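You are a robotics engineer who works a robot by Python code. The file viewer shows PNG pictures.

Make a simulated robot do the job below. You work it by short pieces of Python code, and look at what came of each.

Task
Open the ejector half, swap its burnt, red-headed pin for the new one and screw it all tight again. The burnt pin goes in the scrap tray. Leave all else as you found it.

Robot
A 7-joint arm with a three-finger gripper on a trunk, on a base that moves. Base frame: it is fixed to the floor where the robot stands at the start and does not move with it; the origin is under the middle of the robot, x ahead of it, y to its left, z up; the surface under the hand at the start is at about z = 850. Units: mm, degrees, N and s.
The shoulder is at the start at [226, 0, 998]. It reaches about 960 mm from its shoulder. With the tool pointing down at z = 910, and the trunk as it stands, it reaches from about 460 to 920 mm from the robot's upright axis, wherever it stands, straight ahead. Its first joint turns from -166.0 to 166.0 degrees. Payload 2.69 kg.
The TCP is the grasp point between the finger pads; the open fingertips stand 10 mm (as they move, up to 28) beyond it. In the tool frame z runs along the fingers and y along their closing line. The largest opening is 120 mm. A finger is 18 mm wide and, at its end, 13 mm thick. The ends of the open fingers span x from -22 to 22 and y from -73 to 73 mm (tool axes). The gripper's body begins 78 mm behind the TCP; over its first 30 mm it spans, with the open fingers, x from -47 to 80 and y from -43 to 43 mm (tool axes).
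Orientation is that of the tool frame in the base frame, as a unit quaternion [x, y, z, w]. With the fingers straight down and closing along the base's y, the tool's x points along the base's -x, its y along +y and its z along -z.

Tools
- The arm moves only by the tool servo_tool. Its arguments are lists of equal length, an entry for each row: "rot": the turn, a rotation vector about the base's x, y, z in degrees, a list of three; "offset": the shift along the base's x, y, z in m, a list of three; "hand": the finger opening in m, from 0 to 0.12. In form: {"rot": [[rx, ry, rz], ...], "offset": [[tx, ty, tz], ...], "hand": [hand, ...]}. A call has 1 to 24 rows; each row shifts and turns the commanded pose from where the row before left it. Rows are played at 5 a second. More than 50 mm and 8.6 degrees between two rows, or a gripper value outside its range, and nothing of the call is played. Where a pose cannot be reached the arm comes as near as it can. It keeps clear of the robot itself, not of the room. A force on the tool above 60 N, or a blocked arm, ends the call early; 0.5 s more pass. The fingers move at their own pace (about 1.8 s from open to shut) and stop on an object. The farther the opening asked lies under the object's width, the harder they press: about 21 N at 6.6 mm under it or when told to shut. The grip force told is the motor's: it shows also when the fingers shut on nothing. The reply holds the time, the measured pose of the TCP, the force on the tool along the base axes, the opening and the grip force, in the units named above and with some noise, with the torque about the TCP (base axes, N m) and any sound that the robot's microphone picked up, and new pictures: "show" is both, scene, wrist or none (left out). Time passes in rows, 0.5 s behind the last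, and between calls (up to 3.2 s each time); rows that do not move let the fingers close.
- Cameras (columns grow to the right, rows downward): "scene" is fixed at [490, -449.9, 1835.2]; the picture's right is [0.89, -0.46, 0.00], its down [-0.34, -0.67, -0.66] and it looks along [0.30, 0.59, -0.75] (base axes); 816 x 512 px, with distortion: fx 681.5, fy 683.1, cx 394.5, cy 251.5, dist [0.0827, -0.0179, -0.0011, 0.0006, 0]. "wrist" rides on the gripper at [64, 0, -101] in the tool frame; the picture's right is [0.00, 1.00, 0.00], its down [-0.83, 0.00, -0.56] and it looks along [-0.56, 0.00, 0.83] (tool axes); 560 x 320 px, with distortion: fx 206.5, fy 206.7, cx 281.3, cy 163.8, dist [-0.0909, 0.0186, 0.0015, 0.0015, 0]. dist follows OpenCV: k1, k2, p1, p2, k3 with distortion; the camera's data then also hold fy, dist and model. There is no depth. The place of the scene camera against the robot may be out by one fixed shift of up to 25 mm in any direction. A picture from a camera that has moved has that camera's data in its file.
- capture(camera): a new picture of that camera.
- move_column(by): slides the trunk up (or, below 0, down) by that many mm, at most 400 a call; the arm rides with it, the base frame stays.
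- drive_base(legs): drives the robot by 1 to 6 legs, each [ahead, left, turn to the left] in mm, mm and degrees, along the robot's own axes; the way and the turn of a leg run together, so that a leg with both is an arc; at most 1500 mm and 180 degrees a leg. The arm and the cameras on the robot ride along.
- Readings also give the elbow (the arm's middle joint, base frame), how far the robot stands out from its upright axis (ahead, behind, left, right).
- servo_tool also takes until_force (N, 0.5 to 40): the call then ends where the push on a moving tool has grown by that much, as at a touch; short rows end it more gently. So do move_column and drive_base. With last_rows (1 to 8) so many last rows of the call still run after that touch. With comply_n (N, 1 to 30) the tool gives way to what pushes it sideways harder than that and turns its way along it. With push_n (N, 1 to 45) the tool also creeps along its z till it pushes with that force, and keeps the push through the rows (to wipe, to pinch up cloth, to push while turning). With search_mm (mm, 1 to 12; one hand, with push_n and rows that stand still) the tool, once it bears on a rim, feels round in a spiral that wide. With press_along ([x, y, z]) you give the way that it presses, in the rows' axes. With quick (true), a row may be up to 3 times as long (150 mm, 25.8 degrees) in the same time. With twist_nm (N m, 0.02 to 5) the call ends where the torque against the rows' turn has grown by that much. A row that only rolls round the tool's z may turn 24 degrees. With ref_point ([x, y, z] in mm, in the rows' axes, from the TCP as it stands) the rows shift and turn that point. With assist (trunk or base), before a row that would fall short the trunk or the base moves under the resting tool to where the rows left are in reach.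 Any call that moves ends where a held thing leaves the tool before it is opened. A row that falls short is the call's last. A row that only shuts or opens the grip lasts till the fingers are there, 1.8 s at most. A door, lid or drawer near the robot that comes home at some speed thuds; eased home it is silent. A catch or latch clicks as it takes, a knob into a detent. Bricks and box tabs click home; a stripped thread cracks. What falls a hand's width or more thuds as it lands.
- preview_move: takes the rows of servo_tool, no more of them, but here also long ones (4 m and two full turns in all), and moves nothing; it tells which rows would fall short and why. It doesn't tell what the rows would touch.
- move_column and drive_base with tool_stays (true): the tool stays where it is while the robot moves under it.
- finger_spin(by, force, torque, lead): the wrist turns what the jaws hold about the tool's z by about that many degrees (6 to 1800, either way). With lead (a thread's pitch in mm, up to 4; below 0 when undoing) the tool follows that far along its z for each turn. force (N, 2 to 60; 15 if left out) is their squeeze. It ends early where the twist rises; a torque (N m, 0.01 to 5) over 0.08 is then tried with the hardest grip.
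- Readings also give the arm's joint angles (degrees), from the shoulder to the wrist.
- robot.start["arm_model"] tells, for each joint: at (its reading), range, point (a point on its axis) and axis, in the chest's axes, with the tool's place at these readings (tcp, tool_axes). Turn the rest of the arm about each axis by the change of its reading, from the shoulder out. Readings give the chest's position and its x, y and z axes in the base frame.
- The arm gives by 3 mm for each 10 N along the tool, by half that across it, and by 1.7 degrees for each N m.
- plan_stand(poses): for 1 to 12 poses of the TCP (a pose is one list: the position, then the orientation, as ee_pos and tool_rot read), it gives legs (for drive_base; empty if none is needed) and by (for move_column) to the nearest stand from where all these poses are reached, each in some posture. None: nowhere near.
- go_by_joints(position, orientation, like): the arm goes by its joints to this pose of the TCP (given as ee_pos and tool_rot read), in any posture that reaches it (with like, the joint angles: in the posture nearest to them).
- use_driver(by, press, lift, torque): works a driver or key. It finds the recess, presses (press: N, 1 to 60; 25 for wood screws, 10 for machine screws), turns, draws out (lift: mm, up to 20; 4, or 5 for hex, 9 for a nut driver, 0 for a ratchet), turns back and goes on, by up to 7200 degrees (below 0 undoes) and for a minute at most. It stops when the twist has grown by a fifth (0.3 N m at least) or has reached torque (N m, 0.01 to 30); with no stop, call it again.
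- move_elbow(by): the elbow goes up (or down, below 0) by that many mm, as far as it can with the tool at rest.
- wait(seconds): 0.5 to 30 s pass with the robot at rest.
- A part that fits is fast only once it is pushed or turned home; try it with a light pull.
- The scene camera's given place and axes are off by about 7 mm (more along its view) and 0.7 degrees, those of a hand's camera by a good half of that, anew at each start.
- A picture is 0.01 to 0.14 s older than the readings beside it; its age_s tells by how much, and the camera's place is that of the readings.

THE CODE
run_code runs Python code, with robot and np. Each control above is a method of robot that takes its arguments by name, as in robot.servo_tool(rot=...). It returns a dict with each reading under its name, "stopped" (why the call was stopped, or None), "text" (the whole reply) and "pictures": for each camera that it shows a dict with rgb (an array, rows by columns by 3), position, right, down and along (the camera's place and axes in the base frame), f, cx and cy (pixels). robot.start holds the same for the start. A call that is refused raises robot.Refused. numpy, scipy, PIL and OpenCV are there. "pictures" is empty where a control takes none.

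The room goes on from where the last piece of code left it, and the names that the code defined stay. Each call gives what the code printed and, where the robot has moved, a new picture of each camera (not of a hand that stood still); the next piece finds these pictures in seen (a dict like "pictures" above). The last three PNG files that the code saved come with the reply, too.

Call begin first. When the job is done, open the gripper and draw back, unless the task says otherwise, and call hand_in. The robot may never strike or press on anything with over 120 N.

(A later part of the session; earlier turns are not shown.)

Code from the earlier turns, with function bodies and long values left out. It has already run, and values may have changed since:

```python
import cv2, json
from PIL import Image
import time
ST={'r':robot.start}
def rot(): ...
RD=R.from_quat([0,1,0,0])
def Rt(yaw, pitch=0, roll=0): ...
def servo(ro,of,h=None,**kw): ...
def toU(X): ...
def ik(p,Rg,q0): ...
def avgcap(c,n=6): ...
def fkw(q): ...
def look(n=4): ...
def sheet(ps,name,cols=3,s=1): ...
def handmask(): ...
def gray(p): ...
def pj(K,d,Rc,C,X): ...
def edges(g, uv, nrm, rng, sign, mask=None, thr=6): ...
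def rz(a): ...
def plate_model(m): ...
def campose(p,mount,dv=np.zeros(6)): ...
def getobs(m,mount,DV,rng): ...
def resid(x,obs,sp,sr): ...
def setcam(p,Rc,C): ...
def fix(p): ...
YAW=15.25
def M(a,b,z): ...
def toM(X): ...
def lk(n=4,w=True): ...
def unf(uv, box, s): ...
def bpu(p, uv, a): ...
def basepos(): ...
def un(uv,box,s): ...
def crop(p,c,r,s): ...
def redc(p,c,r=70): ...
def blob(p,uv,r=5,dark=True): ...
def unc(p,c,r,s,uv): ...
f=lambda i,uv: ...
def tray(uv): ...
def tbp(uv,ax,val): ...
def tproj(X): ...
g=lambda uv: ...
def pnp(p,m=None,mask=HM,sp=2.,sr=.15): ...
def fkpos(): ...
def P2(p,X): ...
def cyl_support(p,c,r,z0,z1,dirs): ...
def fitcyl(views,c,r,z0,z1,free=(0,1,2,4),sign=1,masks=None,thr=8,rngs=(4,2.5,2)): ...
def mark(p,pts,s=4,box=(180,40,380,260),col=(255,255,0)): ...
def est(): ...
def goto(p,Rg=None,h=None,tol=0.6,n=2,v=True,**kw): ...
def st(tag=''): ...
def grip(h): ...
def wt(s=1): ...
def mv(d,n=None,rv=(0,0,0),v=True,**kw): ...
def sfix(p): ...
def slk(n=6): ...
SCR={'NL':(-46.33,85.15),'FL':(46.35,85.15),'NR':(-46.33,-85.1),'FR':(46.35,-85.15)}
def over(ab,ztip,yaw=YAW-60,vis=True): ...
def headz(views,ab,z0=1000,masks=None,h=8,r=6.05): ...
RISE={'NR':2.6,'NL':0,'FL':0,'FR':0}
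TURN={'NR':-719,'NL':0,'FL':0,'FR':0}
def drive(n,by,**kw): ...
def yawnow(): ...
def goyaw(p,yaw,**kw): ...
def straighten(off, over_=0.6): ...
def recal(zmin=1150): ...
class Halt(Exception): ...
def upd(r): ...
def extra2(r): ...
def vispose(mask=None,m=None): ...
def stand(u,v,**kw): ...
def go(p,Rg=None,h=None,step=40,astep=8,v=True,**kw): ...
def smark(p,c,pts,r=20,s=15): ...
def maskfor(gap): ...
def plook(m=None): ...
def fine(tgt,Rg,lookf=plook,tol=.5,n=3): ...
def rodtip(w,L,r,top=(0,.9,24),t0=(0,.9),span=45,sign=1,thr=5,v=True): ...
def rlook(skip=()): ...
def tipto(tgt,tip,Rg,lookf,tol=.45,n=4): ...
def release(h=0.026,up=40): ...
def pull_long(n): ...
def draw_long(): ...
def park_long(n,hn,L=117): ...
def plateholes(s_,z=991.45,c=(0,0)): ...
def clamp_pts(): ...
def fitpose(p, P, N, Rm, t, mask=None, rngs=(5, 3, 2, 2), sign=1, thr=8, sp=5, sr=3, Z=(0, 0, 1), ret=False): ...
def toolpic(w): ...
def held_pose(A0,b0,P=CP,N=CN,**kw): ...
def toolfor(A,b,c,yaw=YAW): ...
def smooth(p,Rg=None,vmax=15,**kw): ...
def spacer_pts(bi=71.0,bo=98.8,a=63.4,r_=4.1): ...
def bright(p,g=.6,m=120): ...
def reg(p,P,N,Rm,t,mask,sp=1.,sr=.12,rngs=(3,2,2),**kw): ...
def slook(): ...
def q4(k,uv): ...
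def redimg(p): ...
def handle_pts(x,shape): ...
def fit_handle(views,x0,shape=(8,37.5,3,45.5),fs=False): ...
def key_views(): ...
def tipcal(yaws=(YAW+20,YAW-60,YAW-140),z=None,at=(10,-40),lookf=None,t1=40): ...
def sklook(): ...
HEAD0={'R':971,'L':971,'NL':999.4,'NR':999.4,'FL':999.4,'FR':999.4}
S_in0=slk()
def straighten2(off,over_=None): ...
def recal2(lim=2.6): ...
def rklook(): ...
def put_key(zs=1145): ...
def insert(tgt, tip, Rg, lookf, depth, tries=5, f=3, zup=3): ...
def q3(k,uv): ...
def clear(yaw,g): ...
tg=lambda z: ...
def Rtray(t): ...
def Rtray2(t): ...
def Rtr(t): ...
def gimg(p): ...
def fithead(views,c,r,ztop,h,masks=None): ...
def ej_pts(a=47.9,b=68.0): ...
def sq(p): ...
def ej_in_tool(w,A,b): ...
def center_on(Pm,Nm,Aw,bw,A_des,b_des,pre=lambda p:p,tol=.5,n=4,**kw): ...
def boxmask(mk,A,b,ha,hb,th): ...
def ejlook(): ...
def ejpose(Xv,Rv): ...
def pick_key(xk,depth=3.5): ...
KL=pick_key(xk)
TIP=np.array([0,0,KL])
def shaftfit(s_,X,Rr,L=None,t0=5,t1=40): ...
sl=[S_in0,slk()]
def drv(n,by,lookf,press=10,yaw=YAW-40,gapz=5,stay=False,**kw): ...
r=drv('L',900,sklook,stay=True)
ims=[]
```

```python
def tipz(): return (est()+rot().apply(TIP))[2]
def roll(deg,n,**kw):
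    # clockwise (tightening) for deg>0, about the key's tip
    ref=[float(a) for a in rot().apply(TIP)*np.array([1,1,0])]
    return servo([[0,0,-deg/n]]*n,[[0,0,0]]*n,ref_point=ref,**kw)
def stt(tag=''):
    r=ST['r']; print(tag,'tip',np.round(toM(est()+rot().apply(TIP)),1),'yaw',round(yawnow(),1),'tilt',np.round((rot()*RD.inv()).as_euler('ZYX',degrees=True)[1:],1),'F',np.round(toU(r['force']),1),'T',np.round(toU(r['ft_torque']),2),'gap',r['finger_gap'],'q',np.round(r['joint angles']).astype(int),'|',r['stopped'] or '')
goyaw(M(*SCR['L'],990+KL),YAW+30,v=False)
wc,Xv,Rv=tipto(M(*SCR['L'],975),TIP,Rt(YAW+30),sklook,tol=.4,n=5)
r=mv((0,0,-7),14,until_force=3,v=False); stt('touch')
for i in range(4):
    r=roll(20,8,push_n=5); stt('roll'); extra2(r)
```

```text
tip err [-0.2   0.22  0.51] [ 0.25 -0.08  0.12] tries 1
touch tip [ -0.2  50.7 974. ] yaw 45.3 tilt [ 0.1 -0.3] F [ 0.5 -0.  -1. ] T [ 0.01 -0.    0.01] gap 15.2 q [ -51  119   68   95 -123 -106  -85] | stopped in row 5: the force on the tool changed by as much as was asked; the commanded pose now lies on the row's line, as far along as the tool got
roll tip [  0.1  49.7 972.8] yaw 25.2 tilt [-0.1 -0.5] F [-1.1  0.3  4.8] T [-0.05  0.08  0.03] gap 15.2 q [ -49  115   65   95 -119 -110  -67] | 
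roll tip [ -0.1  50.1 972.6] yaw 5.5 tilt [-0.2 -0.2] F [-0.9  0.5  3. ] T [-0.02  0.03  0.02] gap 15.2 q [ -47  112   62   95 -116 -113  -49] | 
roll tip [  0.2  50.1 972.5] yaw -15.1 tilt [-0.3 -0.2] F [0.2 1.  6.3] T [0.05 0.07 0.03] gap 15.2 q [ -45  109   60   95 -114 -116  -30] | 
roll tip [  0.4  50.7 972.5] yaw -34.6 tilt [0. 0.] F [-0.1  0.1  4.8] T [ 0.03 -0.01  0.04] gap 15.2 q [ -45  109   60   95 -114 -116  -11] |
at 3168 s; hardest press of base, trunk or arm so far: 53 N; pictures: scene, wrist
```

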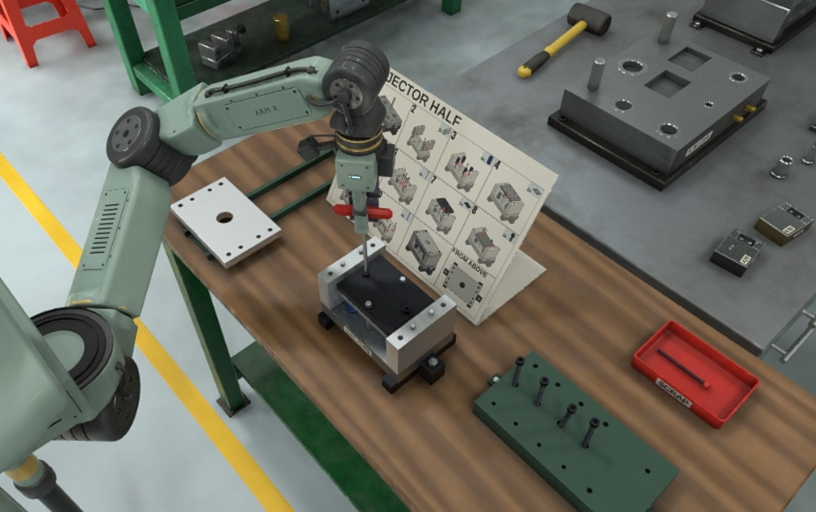

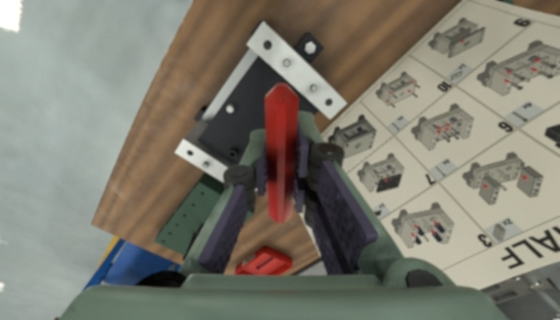

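```python
for i in range(6):
    r=roll(24,8,push_n=8); stt('roll'); extra2(r)
s_=slk(); Image.fromarray(smark(bright(s_,.7,160),P2(s_,M(*SCR['L'],978))[0],P2(s_,[M(*SCR['L'],z) for z in (972.7,977,985,995)]),14,20)).save('s1.png')
```

```text
roll tip [  0.7  50.2 972.4] yaw -58.6 tilt [-0.1  0.1] F [ 1.1 -0.3  7.4] T [-0.05 -0.11  0.  ] gap 15.2 q [ -45  109   60   95 -114 -116   13] | 
roll tip [  0.4  49.7 972.2] yaw -82.5 tilt [-0.4  0.1] F [-1.1 -0.1  9.4] T [ 0.03 -0.02  0.04] gap 15.2 q [ -45  109   60   95 -114 -116   38] | 
roll tip [  0.7  49.7 972.2] yaw -106.7 tilt [-0.2  0.1] F [0.6 0.  6.8] T [-0.09  0.06  0.01] gap 15.2 q [ -45  109   60   95 -114 -116   62] | 
roll tip [  1.   50.  967.6] yaw -131.0 tilt [ 0.2 -0.1] F [1.  0.6 9.6] T [ 0.08 -0.05  0.04] gap 15.2 q [ -45  108   60   96 -113 -116   85] | 
roll tip [  1.7  50.1 967.5] yaw -154.9 tilt [ 0.3 -0.2] F [ 1.4  0.1 10.6] T [-0.04 -0.14 -0.02] gap 15.2 q [ -45  108   60   96 -113 -116  109] | 
roll tip [  1.7  49.7 967.5] yaw -179.0 tilt [0.2 0. ] F [-0.3 -1.   9.8] T [-0.13 -0.03  0.02] gap 15.2 q [ -45  108   60   96 -113 -116  134] |
at 3180 s; hardest press of base, trunk or arm so far: 53 N; pictures: scene, wrist, s1.png
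```

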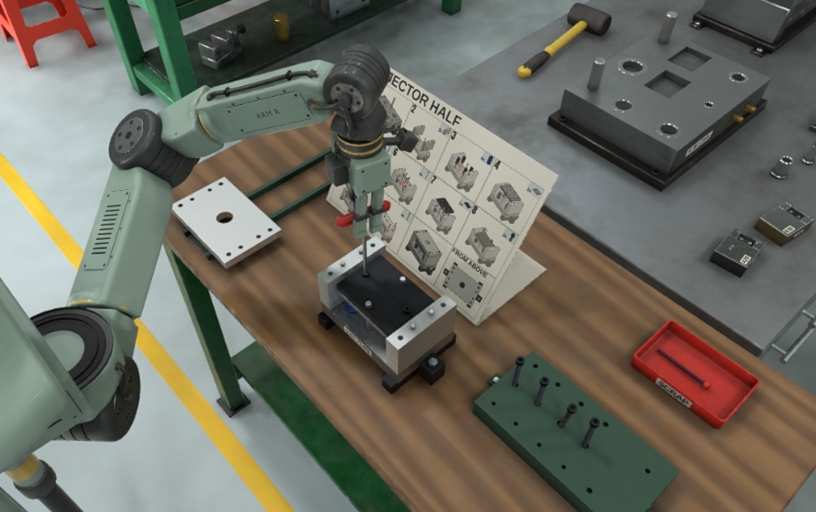

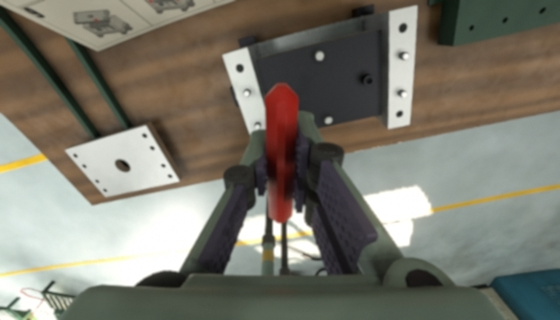

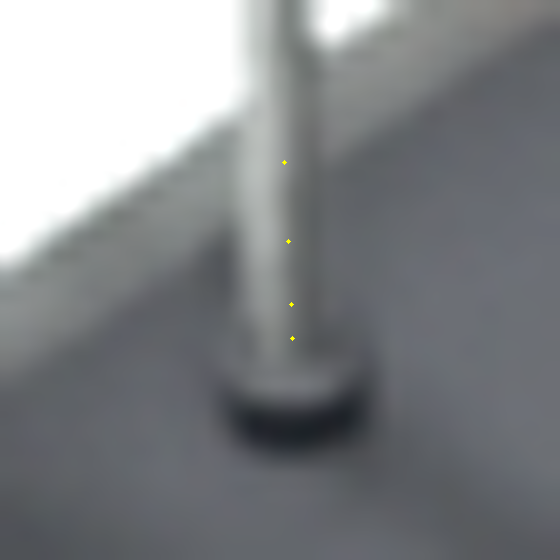

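```python
wc,Xv,Rv,mk=sklook(); print('engaged vis tip',toM(Xv+Rv.apply(TIP)))
def tq(n=5):
    T=[upd(robot.wait(seconds=.5))['ft_torque'][2] for i in range(n)]; return float(np.median(T))
def reenter(n,lookf,back,zin,xy=None):
    # lift out, roll back by 'back' degrees, put the key in again
    xy=SCR[n] if xy is None else xy
    y=yawnow()+back
    mv((0,0,zin+8-tipz()+1.5),4,v=False)
    k=int(np.ceil(back/20)); roll(-back,k) if k else None
    for att in range(3):
        tipto(M(*xy,zin+7),TIP,Rt(y),lookf,tol=.45,n=4)
        r=mv((0,0,-8),12,until_force=3,v=False)
        if tipz()<zin+2.5: break
        ok=False
        for d in (6,-12,12,12,12,12,12,12):
            roll(d,5,push_n=5)
            if tipz()<zin+2.5: ok=True; break
        if ok: break
        stt('not in'); mv((0,0,5),3,v=False)
    else: return False
    roll(0.1,3,push_n=6); stt('in'); return True
def turn(maxdeg=240,tw=.2,rate=4,push=7):
    done=0; y0=yawnow()
    while done<maxdeg-1 and ST['r']['joint angles'][6]<145:
        d=min(maxdeg-done,rate*24,155-ST['r']['joint angles'][6]); r=roll(d,int(np.ceil(d/rate)),push_n=push,twist_nm=tw); done=y0-yawnow()
        if r['stopped']: stt('stop'); extra2(r); return done,True
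    stt('turned %d'%done); return done,False
zin=tipz()
if reenter('L',sklook,243,zin):
    d,stopped=turn(); TURN['L']+=60+d; print(TURN['L'],tq(3))
```

```text
engaged vis tip [  1.75  50.95 967.56]
  tip err [-0.08 -0.27 -0.14] [0.05 0.12 0.1 ] tries 1
in tip [ -0.3  50.5 968.2] yaw 63.9 tilt [-0.1 -0.3] F [-0.2  0.4  6.7] T [-0.03  0.03  0.02] gap 15.2 q [ -51  118   68   96 -122 -106 -104] | 
stop tip [  0.5  50.9 967.3] yaw -72.3 tilt [-0.1  0.2] F [-0.8 -0.8 -0.8] T [0.   0.04 0.05] gap 15.2 q [ -46  108   60   96 -114 -116   27] | stopped in row 11: the torque grew by the amount asked; the commanded pose is now the measured one
   >> stopped in row 11: the torque grew by the amount asked; the commanded pose is now the measured one
981.2552651642179 0.05
at 3203 s; hardest press of base, trunk or arm so far: 53 N; pictures: scene, wrist
```

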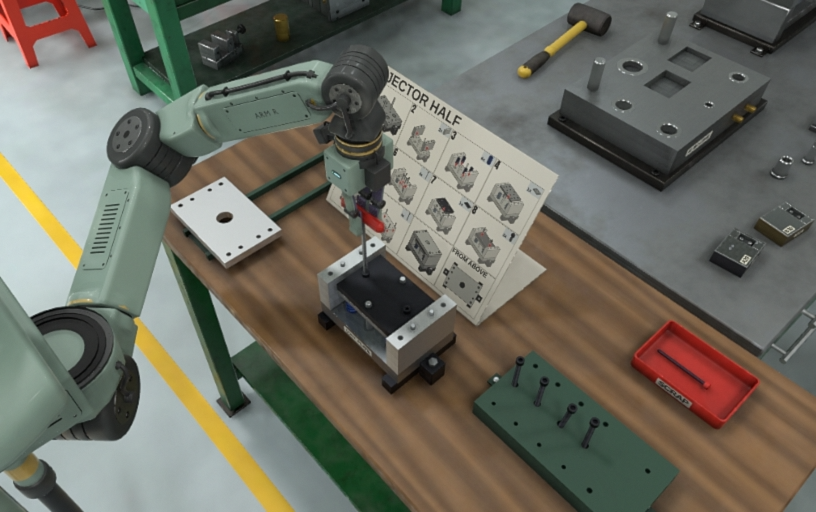

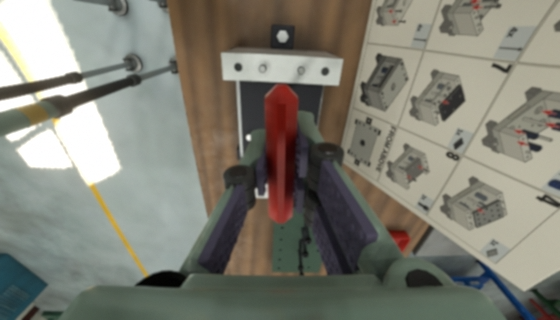

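```python
def creep(n=10,step=2,lim=.9,push=7):
    log=[]
    for i in range(n):
        r=roll(step,2,push_n=push); T=np.median([r['ft_torque'][2]]+[upd(robot.wait(seconds=.5))['ft_torque'][2] for k in range(2)])
        log.append((round(yawnow(),1),round(float(T),2),ST['r']['finger_gap'],round(tipz(),1)))
        if T>lim or ST['r']['finger_gap']>18.5 or ST['r']['joint angles'][6]>160: break
    print([tuple(float(a) for a in l) for l in log]); stt(); return log
log=creep(12,2,.7)
```

```text
[(-74.1, 0.25, 15.2, 967.4), (-76.0, 0.22, 15.2, 967.1), (-78.1, 0.25, 15.6, 967.3), (-80.0, 0.29, 15.6, 966.9), (-82.3, 0.3, 15.6, 967.0), (-84.1, 0.27, 15.6, 967.1), (-85.9, 0.29, 15.6, 967.0), (-88.1, 0.29, 15.6, 966.8), (-90.0, 0.3, 15.6, 967.0), (-92.3, 0.34, 15.6, 965.6), (-94.1, 0.39, 15.6, 966.1), (-96.3, 0.35, 15.6, 966.5)]
 tip [  0.7  50.5 966.5] yaw -96.3 tilt [-0.1  0.4] F [ 0.3 -3.   6. ] T [-0.05  0.07  0.32] gap 15.6 q [ -46  109   60   96 -114 -115   51] |
at 3223 s; hardest press of base, trunk or arm so far: 53 N; pictures: scene, wrist
```

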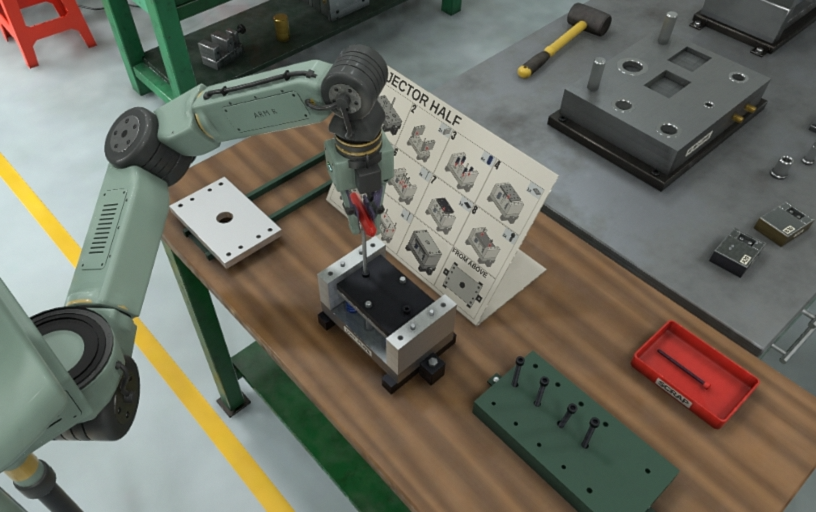

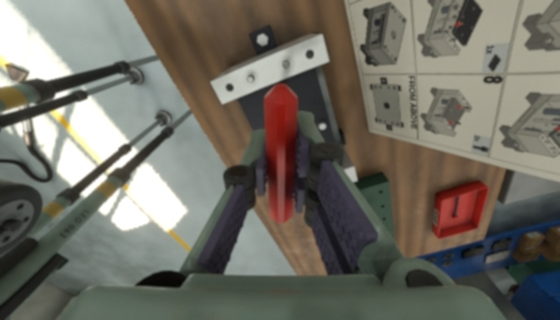

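```python
def relieve():
    F=toU(np.mean([upd(robot.wait(seconds=.5))['mean force'] if 'mean force' in ST['r'] else ST['r']['force'] for i in range(1)],0))
    if np.linalg.norm(F[:2])>1.0: mv((np.clip(F[0]*.5,-1.5,1.5),np.clip(F[1]*.5,-1.5,1.5),0),1,v=False)
def creep(n=10,step=2,lim=.9,push=7):
    log=[]
    for i in range(n):
        r=roll(step,max(2,int(step/1.5)),push_n=push); rs=[upd(robot.wait(seconds=.5)) for k in range(3)]; T=np.median([x['ft_torque'][2] for x in rs])
        log.append((round(yawnow(),1),round(float(T),2),ST['r']['finger_gap'],round(tipz(),1)))
        if T>lim or ST['r']['finger_gap']>18.5 or ST['r']['joint angles'][6]>160: break
        F=toU(np.mean([x['mean force'] for x in rs],0))
        if np.linalg.norm(F[:2])>1.2: mv((np.clip(F[0]*.4,-1,1),np.clip(F[1]*.4,-1,1),0),1,v=False)
    print([tuple(float(a) for a in l) for l in log]); stt(); return log
log=creep(14,4,.66)
```

```text
[(-99.8, 0.32, 15.6, 966.5), (-103.8, 0.38, 15.6, 967.1), (-108.0, 0.39, 15.6, 967.1), (-111.8, 0.48, 15.6, 967.1), (-115.7, 0.46, 15.6, 967.0), (-119.6, 0.47, 15.6, 967.1), (-123.6, 0.51, 15.6, 966.7), (-127.8, 0.52, 15.6, 966.9), (-131.6, 0.54, 16.0, 966.9), (-135.6, 0.59, 16.0, 967.1), (-139.5, 0.59, 16.0, 966.7), (-143.3, 0.66, 16.0, 967.1), (-147.5, 0.65, 16.0, 967.0), (-151.6, 0.63, 16.6, 966.9)]
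 tip [ -0.3  49.9 966.9] yaw -151.6 tilt [0.2 0.3] F [ 0.3 -0.2  6.4] T [ 0.08 -0.07  0.53] gap 16.6 q [ -46  110   61   96 -115 -114  107] |
at 3259 s; hardest press of base, trunk or arm so far: 53 N; pictures: scene, wrist
```

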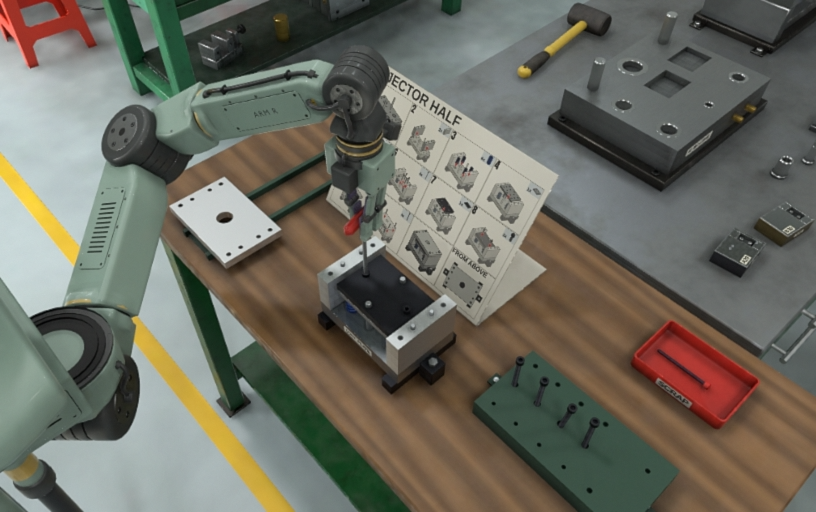

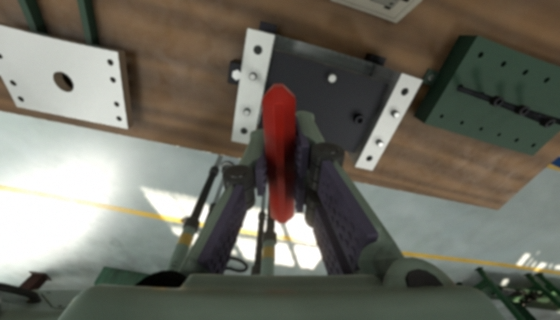

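```python
log=creep(3,3,.8)
```

```text
[(-154.3, 0.68, 16.6, 966.8), (-157.3, 0.68, 16.6, 966.5), (-160.3, 0.73, 17.2, 966.4)]
 tip [ -0.3  50.  966.1] yaw -160.3 tilt [-0.   0.1] F [-1.8  1.7  6.1] T [-0.13  0.26  0.73] gap 17.2 q [ -47  111   63   96 -116 -113  116] |
at 3267 s; hardest press of base, trunk or arm so far: 53 N; pictures: scene, wrist
```

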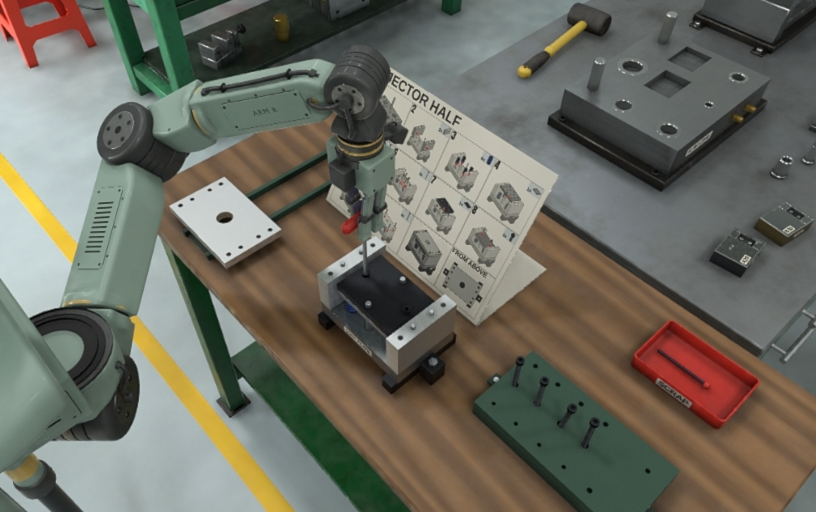

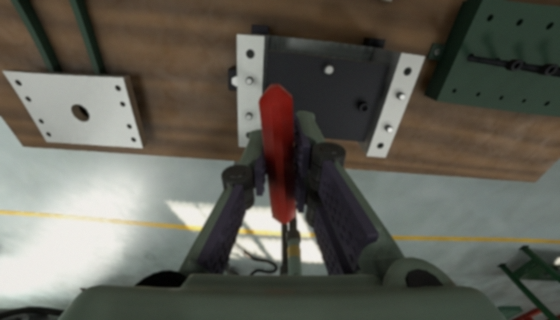

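```python
def ease_out(up=16):
    for i in range(12):
        T=tq(2)
        if T<.12: break
        roll(-1.5 if T>.3 else -.8,2)
    stt('eased'); r=mv((0,0,up),8,until_force=12,v=False); stt('out')
    if r['stopped']: raise Halt()
ease_out(); RISE['L']=0; TORQ={'L':.73}
s_=recal2()
def engage(n,lookf,yaw=YAW+45,push=7):
    zh=HEAD0[n]+RISE[n]
    goyaw(M(*SCR[n],zh+15+KL),yaw,v=False)
    for att in range(4):
        tipto(M(*SCR[n],zh+3),TIP,Rt(yawnow()),lookf,tol=.4,n=5)
        r=mv((0,0,-9),18,until_force=3,v=False); stt('touch'); z0=tipz()
        if not r['stopped'] or z0<zh-2.6: roll(.1,3,push_n=push); stt('in'); return True
        for i in range(5):
            r=roll(15,6,push_n=push,twist_nm=.25)
            if tipz()<z0-3.4: stt('in'); return True
            if r['stopped']: stt('twist'); break
        stt('not in'); mv((0,0,5),3,v=False)
        if ST['r']['joint angles'][6]>60: roll(-200,10)
    return False
ok=engage('R',sklook); print(ok)
```

```text
eased tip [  0.4  49.6 966.5] yaw -155.6 tilt [0.3 0.2] F [ 0.3 -0.4  5. ] T [0.04 0.05 0.05] gap 15.0 q [ -47  111   63   96 -116 -112  112] | 
out tip [  0.5  49.6 966.4] yaw -155.6 tilt [-0.1  0.1] F [ 0.1  0.2 -5. ] T [ 0.07 -0.03  0.07] gap 15.0 q [ -47  112   63   96 -116 -112  112] | stopped in row 5: the force on the tool changed by as much as was asked; the commanded pose now lies on the row's line, as far along as the tool got
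Traceback (most recent call last):
  File "code122", line 9, in <module>
    ease_out(); RISE['L']=0; TORQ={'L':.73}
    ~~~~~~~~^^
  File "code122", line 8, in ease_out
    if r['stopped']: raise Halt()
                     ^^^^^^^^^^^^
Halt
at 3277 s; hardest press of base, trunk or arm so far: 53 N; pictures: scene, wrist
```

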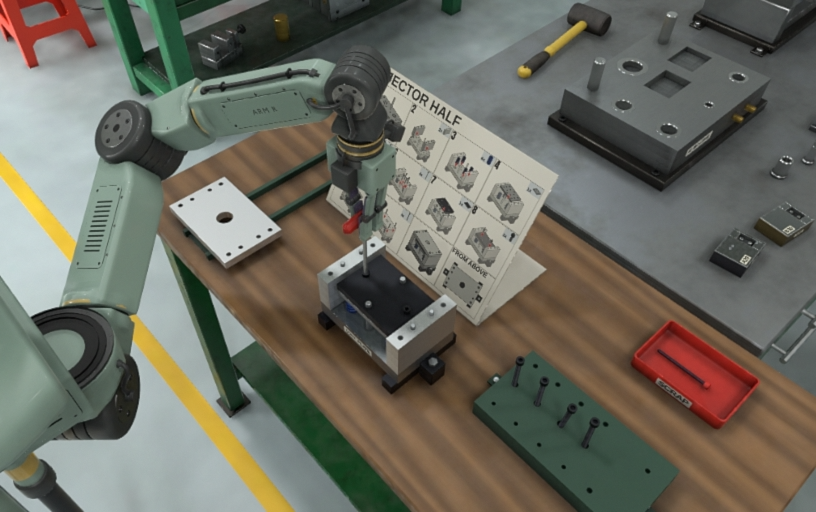

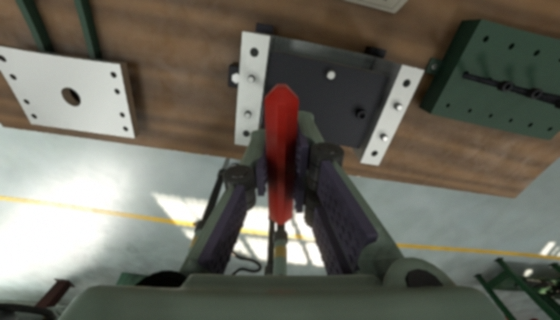

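```python
def ease_out(up=16):
    for i in range(12):
        T=tq(2)
        if T<.12: break
        roll(-1.5 if T>.3 else -.8,2)
    for k in range(3):
        roll(-1.8,2); stt('eased'); r=mv((0,0,up),8,until_force=12,v=False); stt('out')
        if not r['stopped']: return
        if tq(3)<0: break
    raise Halt()
ease_out(); RISE['L']=0; TORQ={'L':.73}
s_=recal2()
def engage(n,lookf,yaw=YAW+45,push=7):
    zh=HEAD0[n]+RISE[n]
    goyaw(M(*SCR[n],zh+15+KL),yaw,v=False)
    for att in range(4):
        tipto(M(*SCR[n],zh+3),TIP,Rt(yawnow()),lookf,tol=.4,n=5)
        r=mv((0,0,-9),18,until_force=3,v=False); stt('touch'); z0=tipz()
        if not r['stopped'] or z0<zh-2.6: roll(.1,3,push_n=push); stt('in'); return True
        for i in range(5):
            r=roll(15,6,push_n=push,twist_nm=.25)
            if tipz()<z0-3.4: stt('in'); return True
            if r['stopped']: stt('twist'); break
        stt('not in'); mv((0,0,5),3,v=False)
        if ST['r']['joint angles'][6]>60: roll(-200,10)
    return False
ok=engage('R',sklook); print(ok)
```

```text
eased tip [  0.6  49.2 967.3] yaw -153.9 tilt [0. 0.] F [ 0.5  1.1 -1. ] T [ 0.1  -0.11  0.01] gap 15.0 q [ -47  112   63   96 -117 -112  110] | 
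out tip [  0.2  48.2 982.9] yaw -153.8 tilt [-0.2  0.2] F [-0.5  0.5 -0.5] T [-0.04  0.01 -0.02] gap 15.0 q [ -46  113   62   94 -117 -114  110] | 
tip [ 1.15 -0.61 -0.02] w,ends [[4.3, 0.75], [2.7, 1.25], [4.3, 0.75]]
  (vision rejected) 128 0.1402819424881803
  (vision rejected) 128 0.1420595300911499
  tip err [-1.71  1.02  0.7 ] [ 0.2   0.11 -0.  ] tries 5
touch tip [ -1.7 -50.2 971.5] yaw 60.2 tilt [ 0.1 -0.2] F [-0.2  0.4  0.1] T [ 0.02 -0.01  0.02] gap 15.0 q [ -36  119   70   91 -121 -107 -110] | stopped in row 11: the force on the tool changed by as much as was asked; the commanded pose now lies on the row's line, as far along as the tool got
not in tip [ -0.8 -50.1 971.6] yaw -14.6 tilt [-0.2  0.1] F [0.7 0.  6.8] T [-0.03 -0.12  0.  ] gap 15.0 q [ -31  109   62   91 -112 -116  -41] | 
  tip err [ 0.15 -1.64  0.22] [ 0.42  0.14 -0.01] tries 5
touch tip [ -0.6 -51.  972. ] yaw -14.5 tilt [ 0.3 -0.4] F [ 0.3 -0.3 -0.4] T [ 0.02 -0.01 -0.02] gap 15.0 q [ -32  113   65   90 -115 -113  -39] | stopped in row 9: the force on the tool changed by as much as was asked; the commanded pose now lies on the row's line, as far along as the tool got
not in tip [ -0.3 -51.4 971.1] yaw -89.5 tilt [0.1 0.1] F [-0.3 -0.1  4.9] T [0.02 0.06 0.03] gap 15.0 q [ -30  109   62   91 -112 -116   34] | 
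  tip err [ 0.45 -0.32  0.32] [-0.02 -0.05 -0.09] tries 5
touch tip [  0.3 -49.9 971.8] yaw -89.5 tilt [ 0.  -0.2] F [ 0.6  0.9 -0.9] T [-0.01 -0.02 -0.04] gap 15.0 q [ -32  113   65   90 -115 -113   36] | stopped in row 14: the force on the tool changed by as much as was asked; the commanded pose now lies on the row's line, as far along as the tool got
not in tip [  0.1 -51.  971.1] yaw -164.7 tilt [ 0.1 -0.1] F [-0.8  0.4  5. ] T [-0.07  0.04 -0.02] gap 15.0 q [ -30  109   62   91 -112 -116  109] | 
  tip err [-0.19 -0.05 -0.32] [-0.03 -0.13  0.02] tries 5
touch tip [ -1.4 -51.2 971. ] yaw 35.3 tilt [0.1 0. ] F [ 0.2 -0.3  0.5] T [ 0.01 -0.05  0.01] gap 15.0 q [ -35  119   70   91 -121 -107  -85] | stopped in row 12: the force on the tool changed by as much as was asked; the commanded pose now lies on the row's line, as far along as the tool got
not in tip [ -0.8 -50.4 970.5] yaw -39.8 tilt [-0.1  0. ] F [0.2 0.5 7.4] T [ 0.05 -0.07  0.03] gap 15.0 q [ -30  109   61   91 -112 -116  -16] | 
False
at 3376 s; hardest press of base, trunk or arm so far: 53 N; pictures: scene, wrist
```

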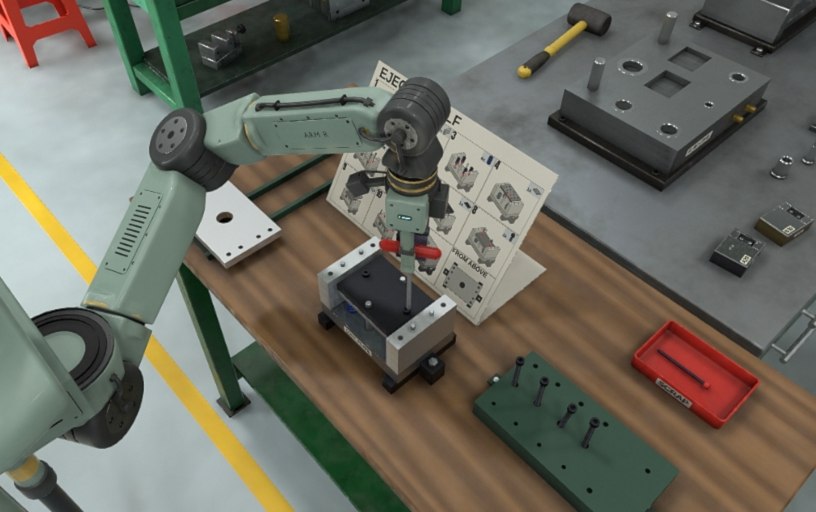

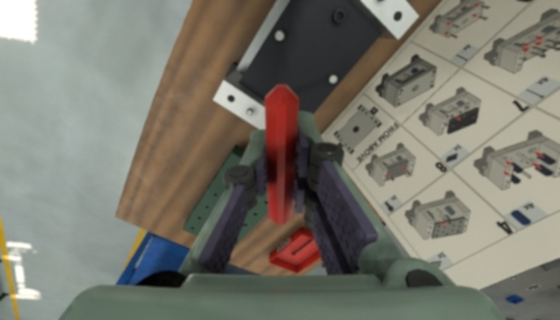

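```python
import inspect
stt()
w=lk(3); s=slk()
c=P2(s,M(0,-50,972))[0]
sheet([cv2.resize(bright(w)['rgb'],None,fx=2,fy=2,interpolation=cv2.INTER_CUBIC)],'s1.png',1)
sheet([crop(s,c,60,6)],'s2.png',1)
```

```text
 tip [ -0.7 -51.6 973.3] yaw -39.7 tilt [-0.  -0.1] F [-0.7  0.6 -0.4] T [-0.02 -0.    0.01] gap 15.0 q [ -32  113   65   90 -116 -113  -13] |
at 3377 s; hardest press of base, trunk or arm so far: 53 N; pictures: scene, wrist, s1.png, s2.png
```

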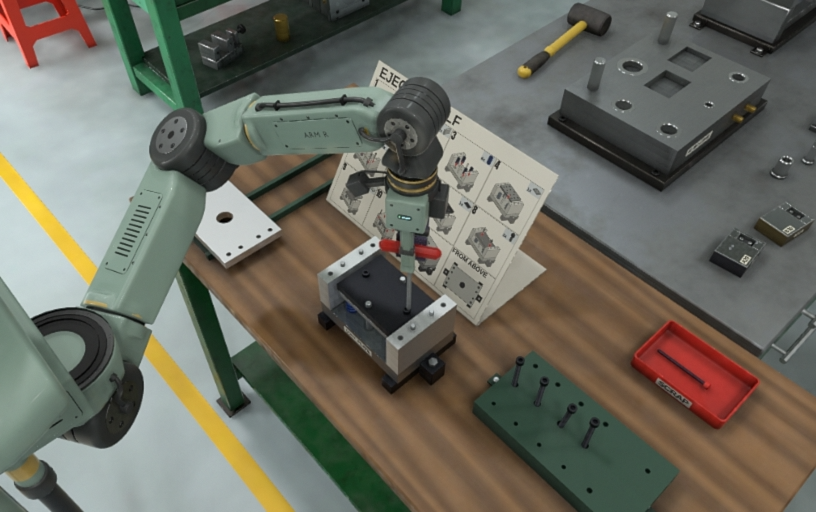

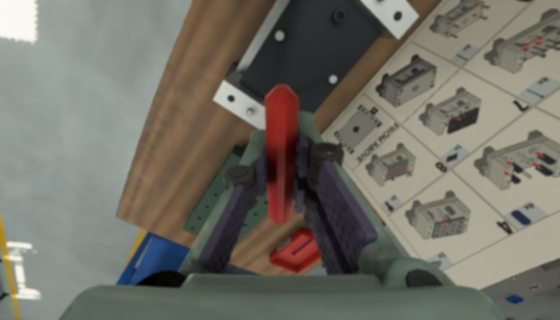

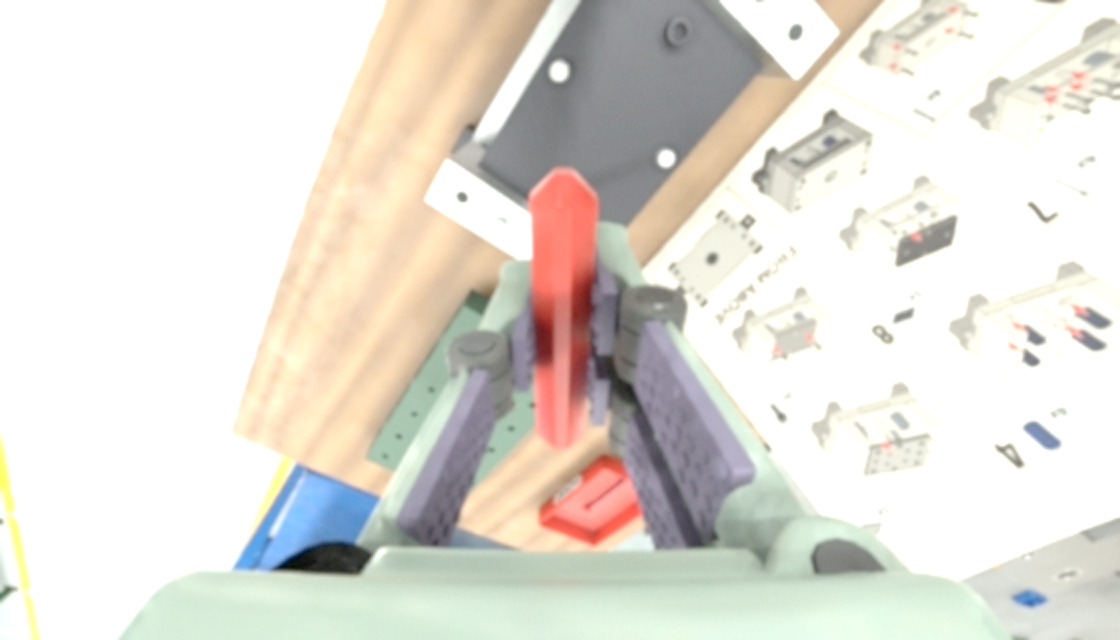

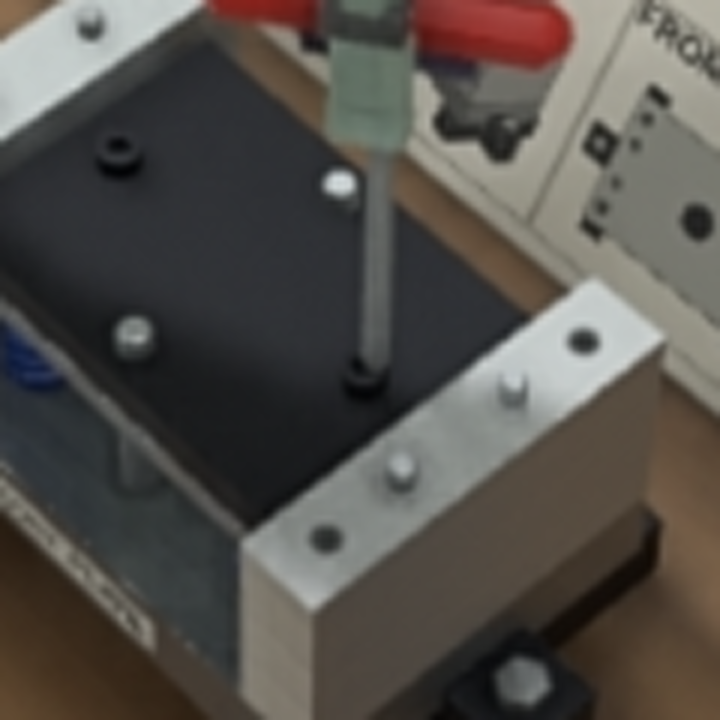

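```python
mv((0,0,15),v=False)
goyaw(M(-5,-20,990+KL),YAW+20,v=False)
sol,ims=tipcal(yaws=(YAW+20,YAW-30,YAW-80,YAW-140),z=976+KL,at=(-5,-20),lookf=sklook,t1=25); go(M(-5,-20,990+KL),v=False)
sheet(ims,'s1.png',2)
```

```text
tip [-0.51  0.27 -0.09] w,ends [[4.7, 0.75], [4.8, 1.25], [4.7, 1.0], [4.4, 1.0]]
at 3389 s; hardest press of base, trunk or arm so far: 53 N; pictures: scene, wrist, s1.png
```

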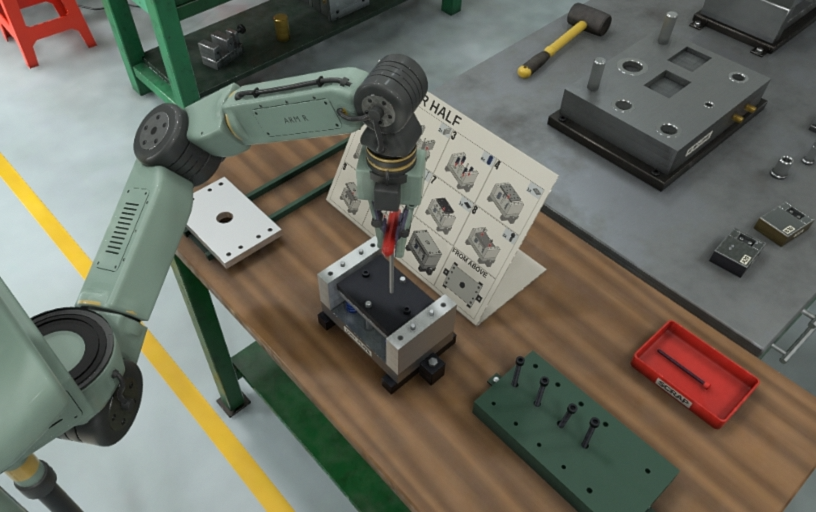

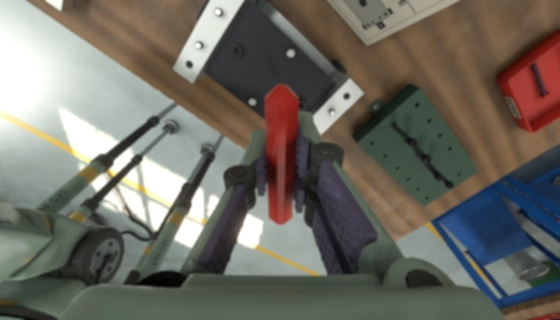

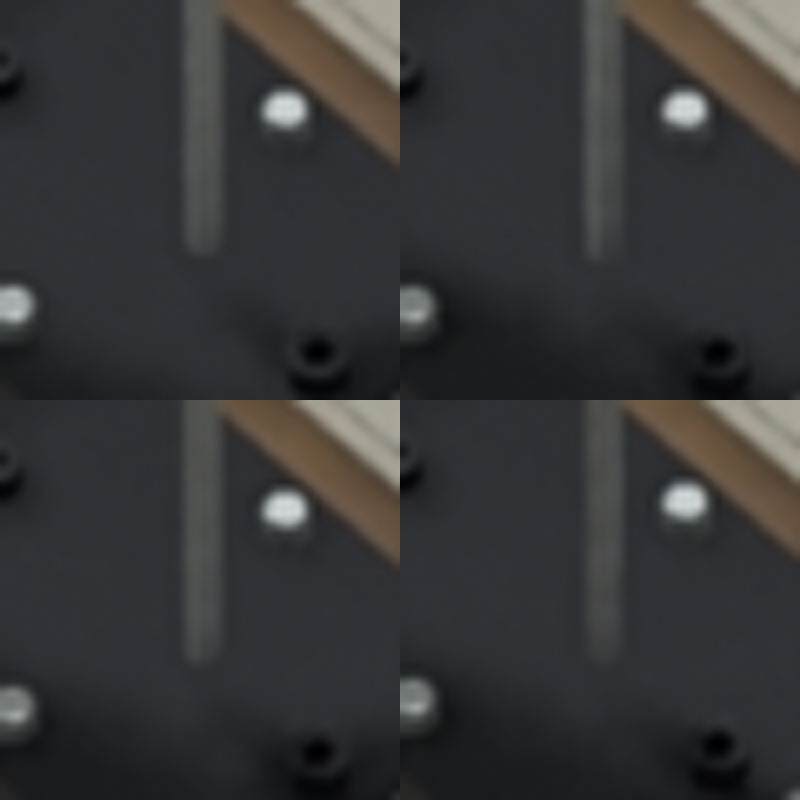

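```python
TIP[:2]=sol[:2]; RISE['R']=0.5
ok=engage('R',sklook); print(ok)
s=slk(); sheet([crop(s,P2(s,M(0,-50,972))[0],40,8)],'s1.png',1)
```

```text
tip err [ 0.36  0.16 -0.58] [-0.14  0.12 -0.05] tries 5
touch tip [ -1.3 -50.2 969.4] yaw 59.7 tilt [ 0.2 -0.1] F [-0.8  0.6  0. ] T [0.08 0.08 0.  ] gap 15.0 q [ -35  118   69   91 -120 -108 -110] | stopped in row 15: the force on the tool changed by as much as was asked; the commanded pose now lies on the row's line, as far along as the tool got
in tip [ -0.3 -50.  965.1] yaw -14.9 tilt [-0.1  0. ] F [-0.6  1.4  7.6] T [0.08 0.08 0.03] gap 15.0 q [ -30  108   61   92 -111 -117  -41] | 
True
at 3412 s; hardest press of base, trunk or arm so far: 53 N; pictures: scene, wrist, s1.png
```

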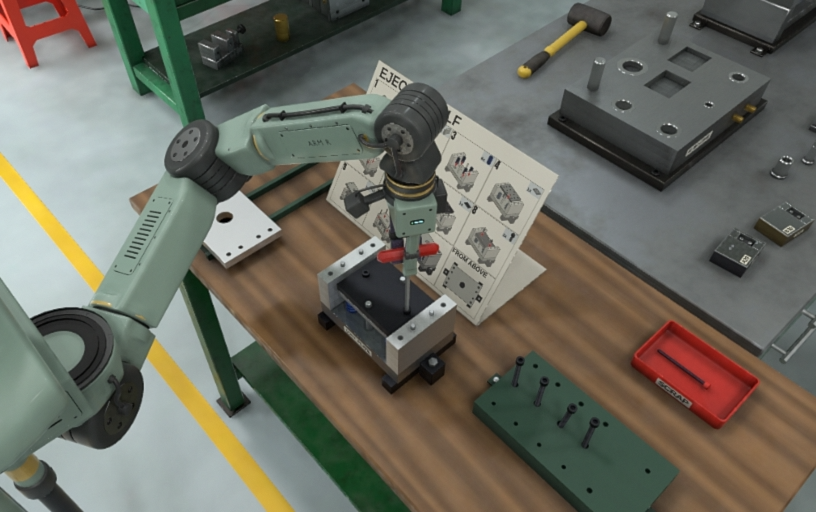

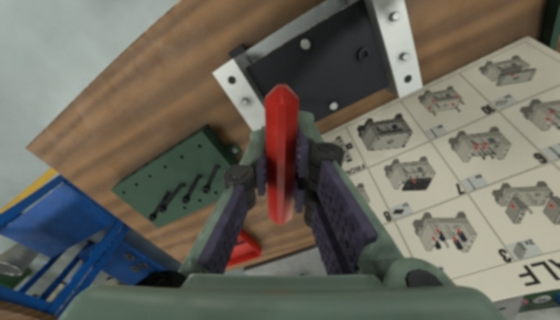

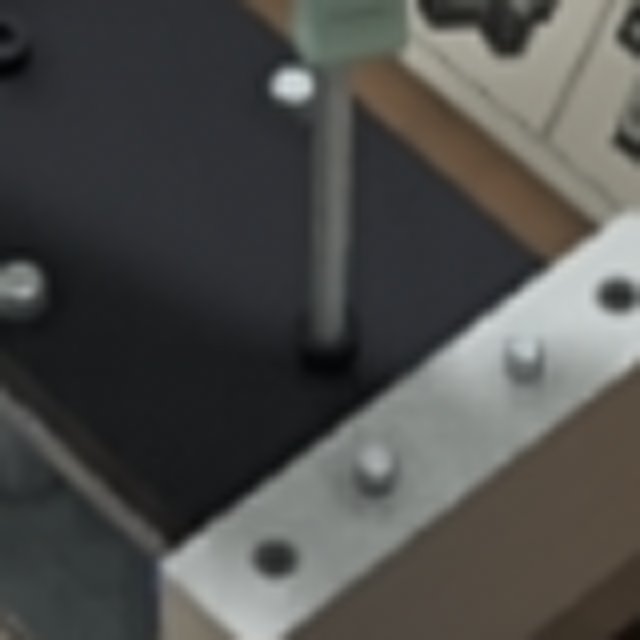

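```python
d,stp=turn(180); TURN['R']+=d; print(d,stp,tq(3))
```

```text
stop tip [ -0.2 -50.1 964.5] yaw -104.2 tilt [-0.3  0.2] F [-0.5  0.7 -0.1] T [ 0.01 -0.01  0.04] gap 15.0 q [ -31  108   61   92 -112 -116   49] | stopped in row 23: the torque grew by the amount asked; the commanded pose is now the measured one
   >> stopped in row 23: the torque grew by the amount asked; the commanded pose is now the measured one
89.27354315885844 True 0.01
at 3421 s; hardest press of base, trunk or arm so far: 53 N; pictures: scene, wrist
```

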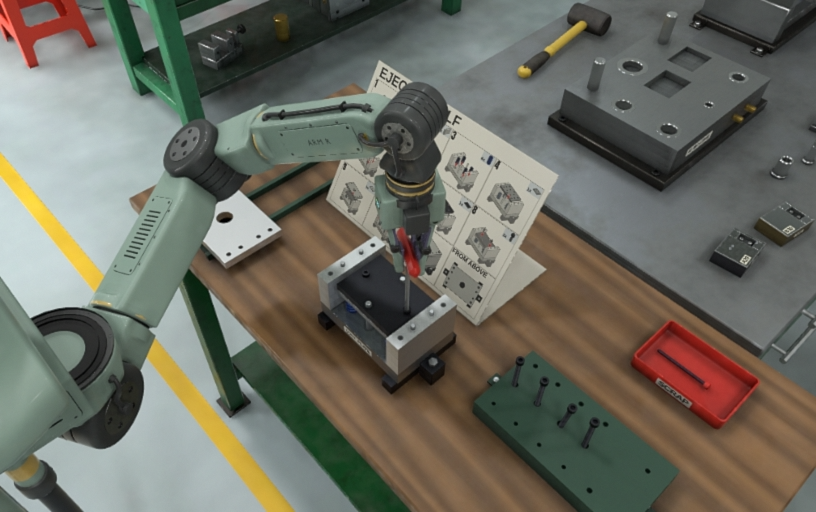

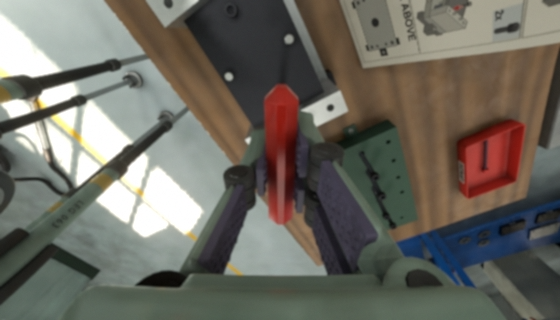

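```python
log=creep(22,4,.68)
```

```text
[(-108.1, 0.19, 15.0, 964.5), (-111.8, 0.16, 15.0, 964.8), (-115.8, 0.18, 15.0, 964.9), (-119.6, 0.24, 15.0, 965.6), (-124.1, 0.25, 15.0, 965.8), (-127.7, 0.29, 15.0, 965.6), (-131.8, 0.32, 15.6, 965.7), (-135.7, 0.34, 15.6, 965.9), (-139.8, 0.38, 15.6, 965.7), (-143.6, 0.37, 15.6, 965.8), (-147.4, 0.4, 15.6, 965.8), (-151.6, 0.4, 15.6, 966.1), (-155.4, 0.43, 15.6, 966.2), (-159.5, 0.48, 15.6, 966.1), (-163.4, 0.51, 15.6, 965.7), (-167.1, 0.52, 15.6, 965.4), (-171.2, 0.56, 15.6, 965.6), (-175.4, 0.59, 15.6, 965.6), (-179.1, 0.62, 16.1, 965.7), (-183.0, 0.62, 16.1, 965.2), (-187.2, 0.66, 16.1, 965.1), (-190.7, 0.67, 16.1, 965.4)]
 tip [ -1.9 -49.5 965.5] yaw -190.7 tilt [-0.1 -0.2] F [2.2 0.8 4. ] T [0.   0.05 0.65] gap 16.1 q [ -32  112   64   92 -114 -114  136] |
at 3477 s; hardest press of base, trunk or arm so far: 53 N; pictures: scene, wrist
```

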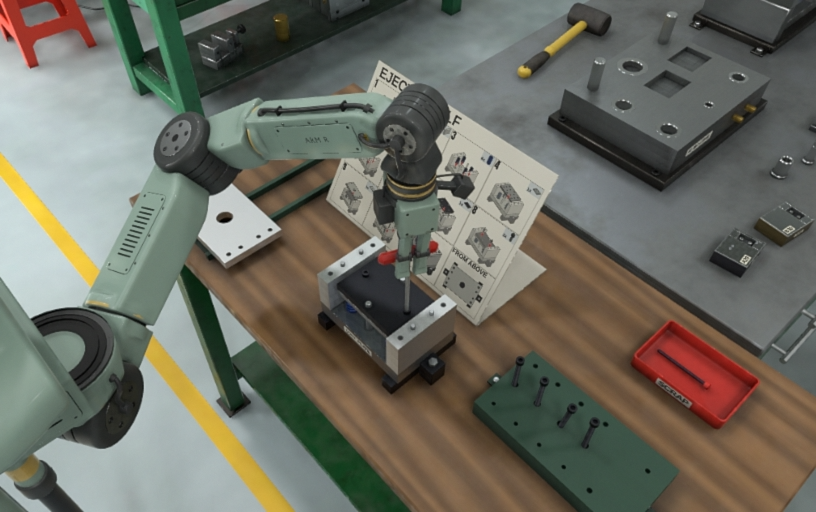

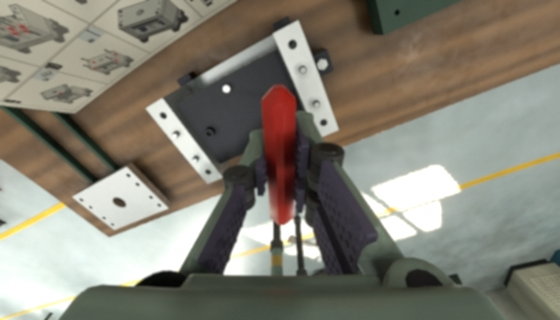

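```python
log=creep(4,4,.72)
ease_out()
```

```text
[(-195.3, 0.68, 16.6, 965.4), (-199.2, 0.74, 16.6, 965.3)]
 tip [ -1.7 -50.3 965.3] yaw -199.2 tilt [ 0.1 -0. ] F [ 0.8 -1.2  6.3] T [0.03 0.14 0.66] gap 16.6 q [ -31  110   63   92 -113 -115  144] | 
eased tip [ -2.3 -50.4 964.4] yaw -194.0 tilt [-0.2  0. ] F [ 1.5 -0.2  4. ] T [-0.09 -0.08  0.01] gap 15.3 q [ -33  113   66   92 -116 -111  141] | 
out tip [ -3.  -49.7 976.6] yaw -194.0 tilt [-0.5 -0.1] F [-0.   0.3 -1.1] T [ 0.01 -0.01  0.01] gap 15.3 q [ -32  114   65   90 -116 -113  141] |
at 3492 s; hardest press of base, trunk or arm so far: 53 N; pictures: scene, wrist
```

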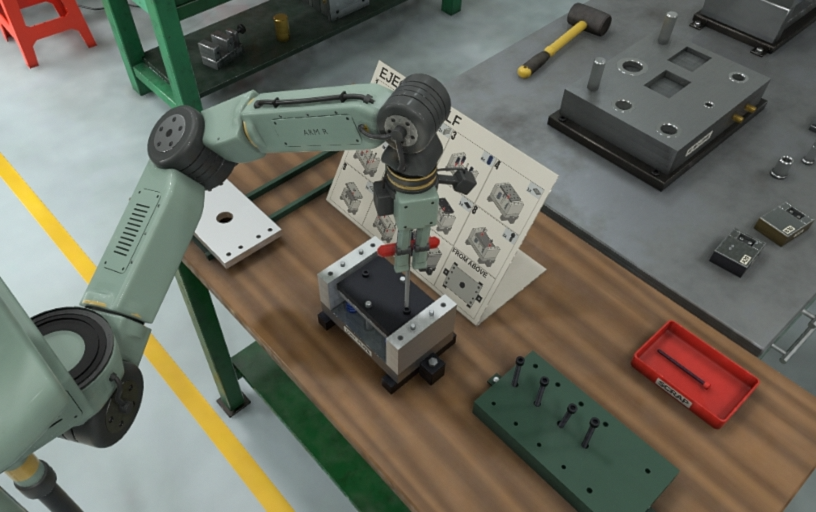

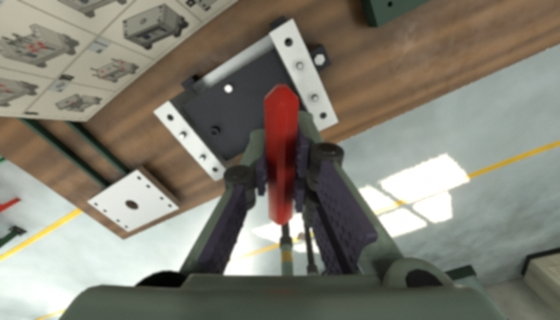

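```python
RISE['R']=0
mv((0,0,15),v=False)
goyaw(M(-5,-20,990+KL),YAW+20,v=False)
sol,ims=tipcal(yaws=(YAW+20,YAW-30,YAW-80,YAW-140),z=976+KL,at=(-5,-20),lookf=sklook,t1=25); go(M(-5,-20,990+KL),v=False)
sheet(ims,'s1.png',2)
```

```text
tip [1.06 0.31 0.03] w,ends [[4.9, 0.5], [4.3, 0.75], [4.3, 0.25], [4.5, 0.25]]
at 3508 s; hardest press of base, trunk or arm so far: 53 N; pictures: scene, wrist, s1.png
```

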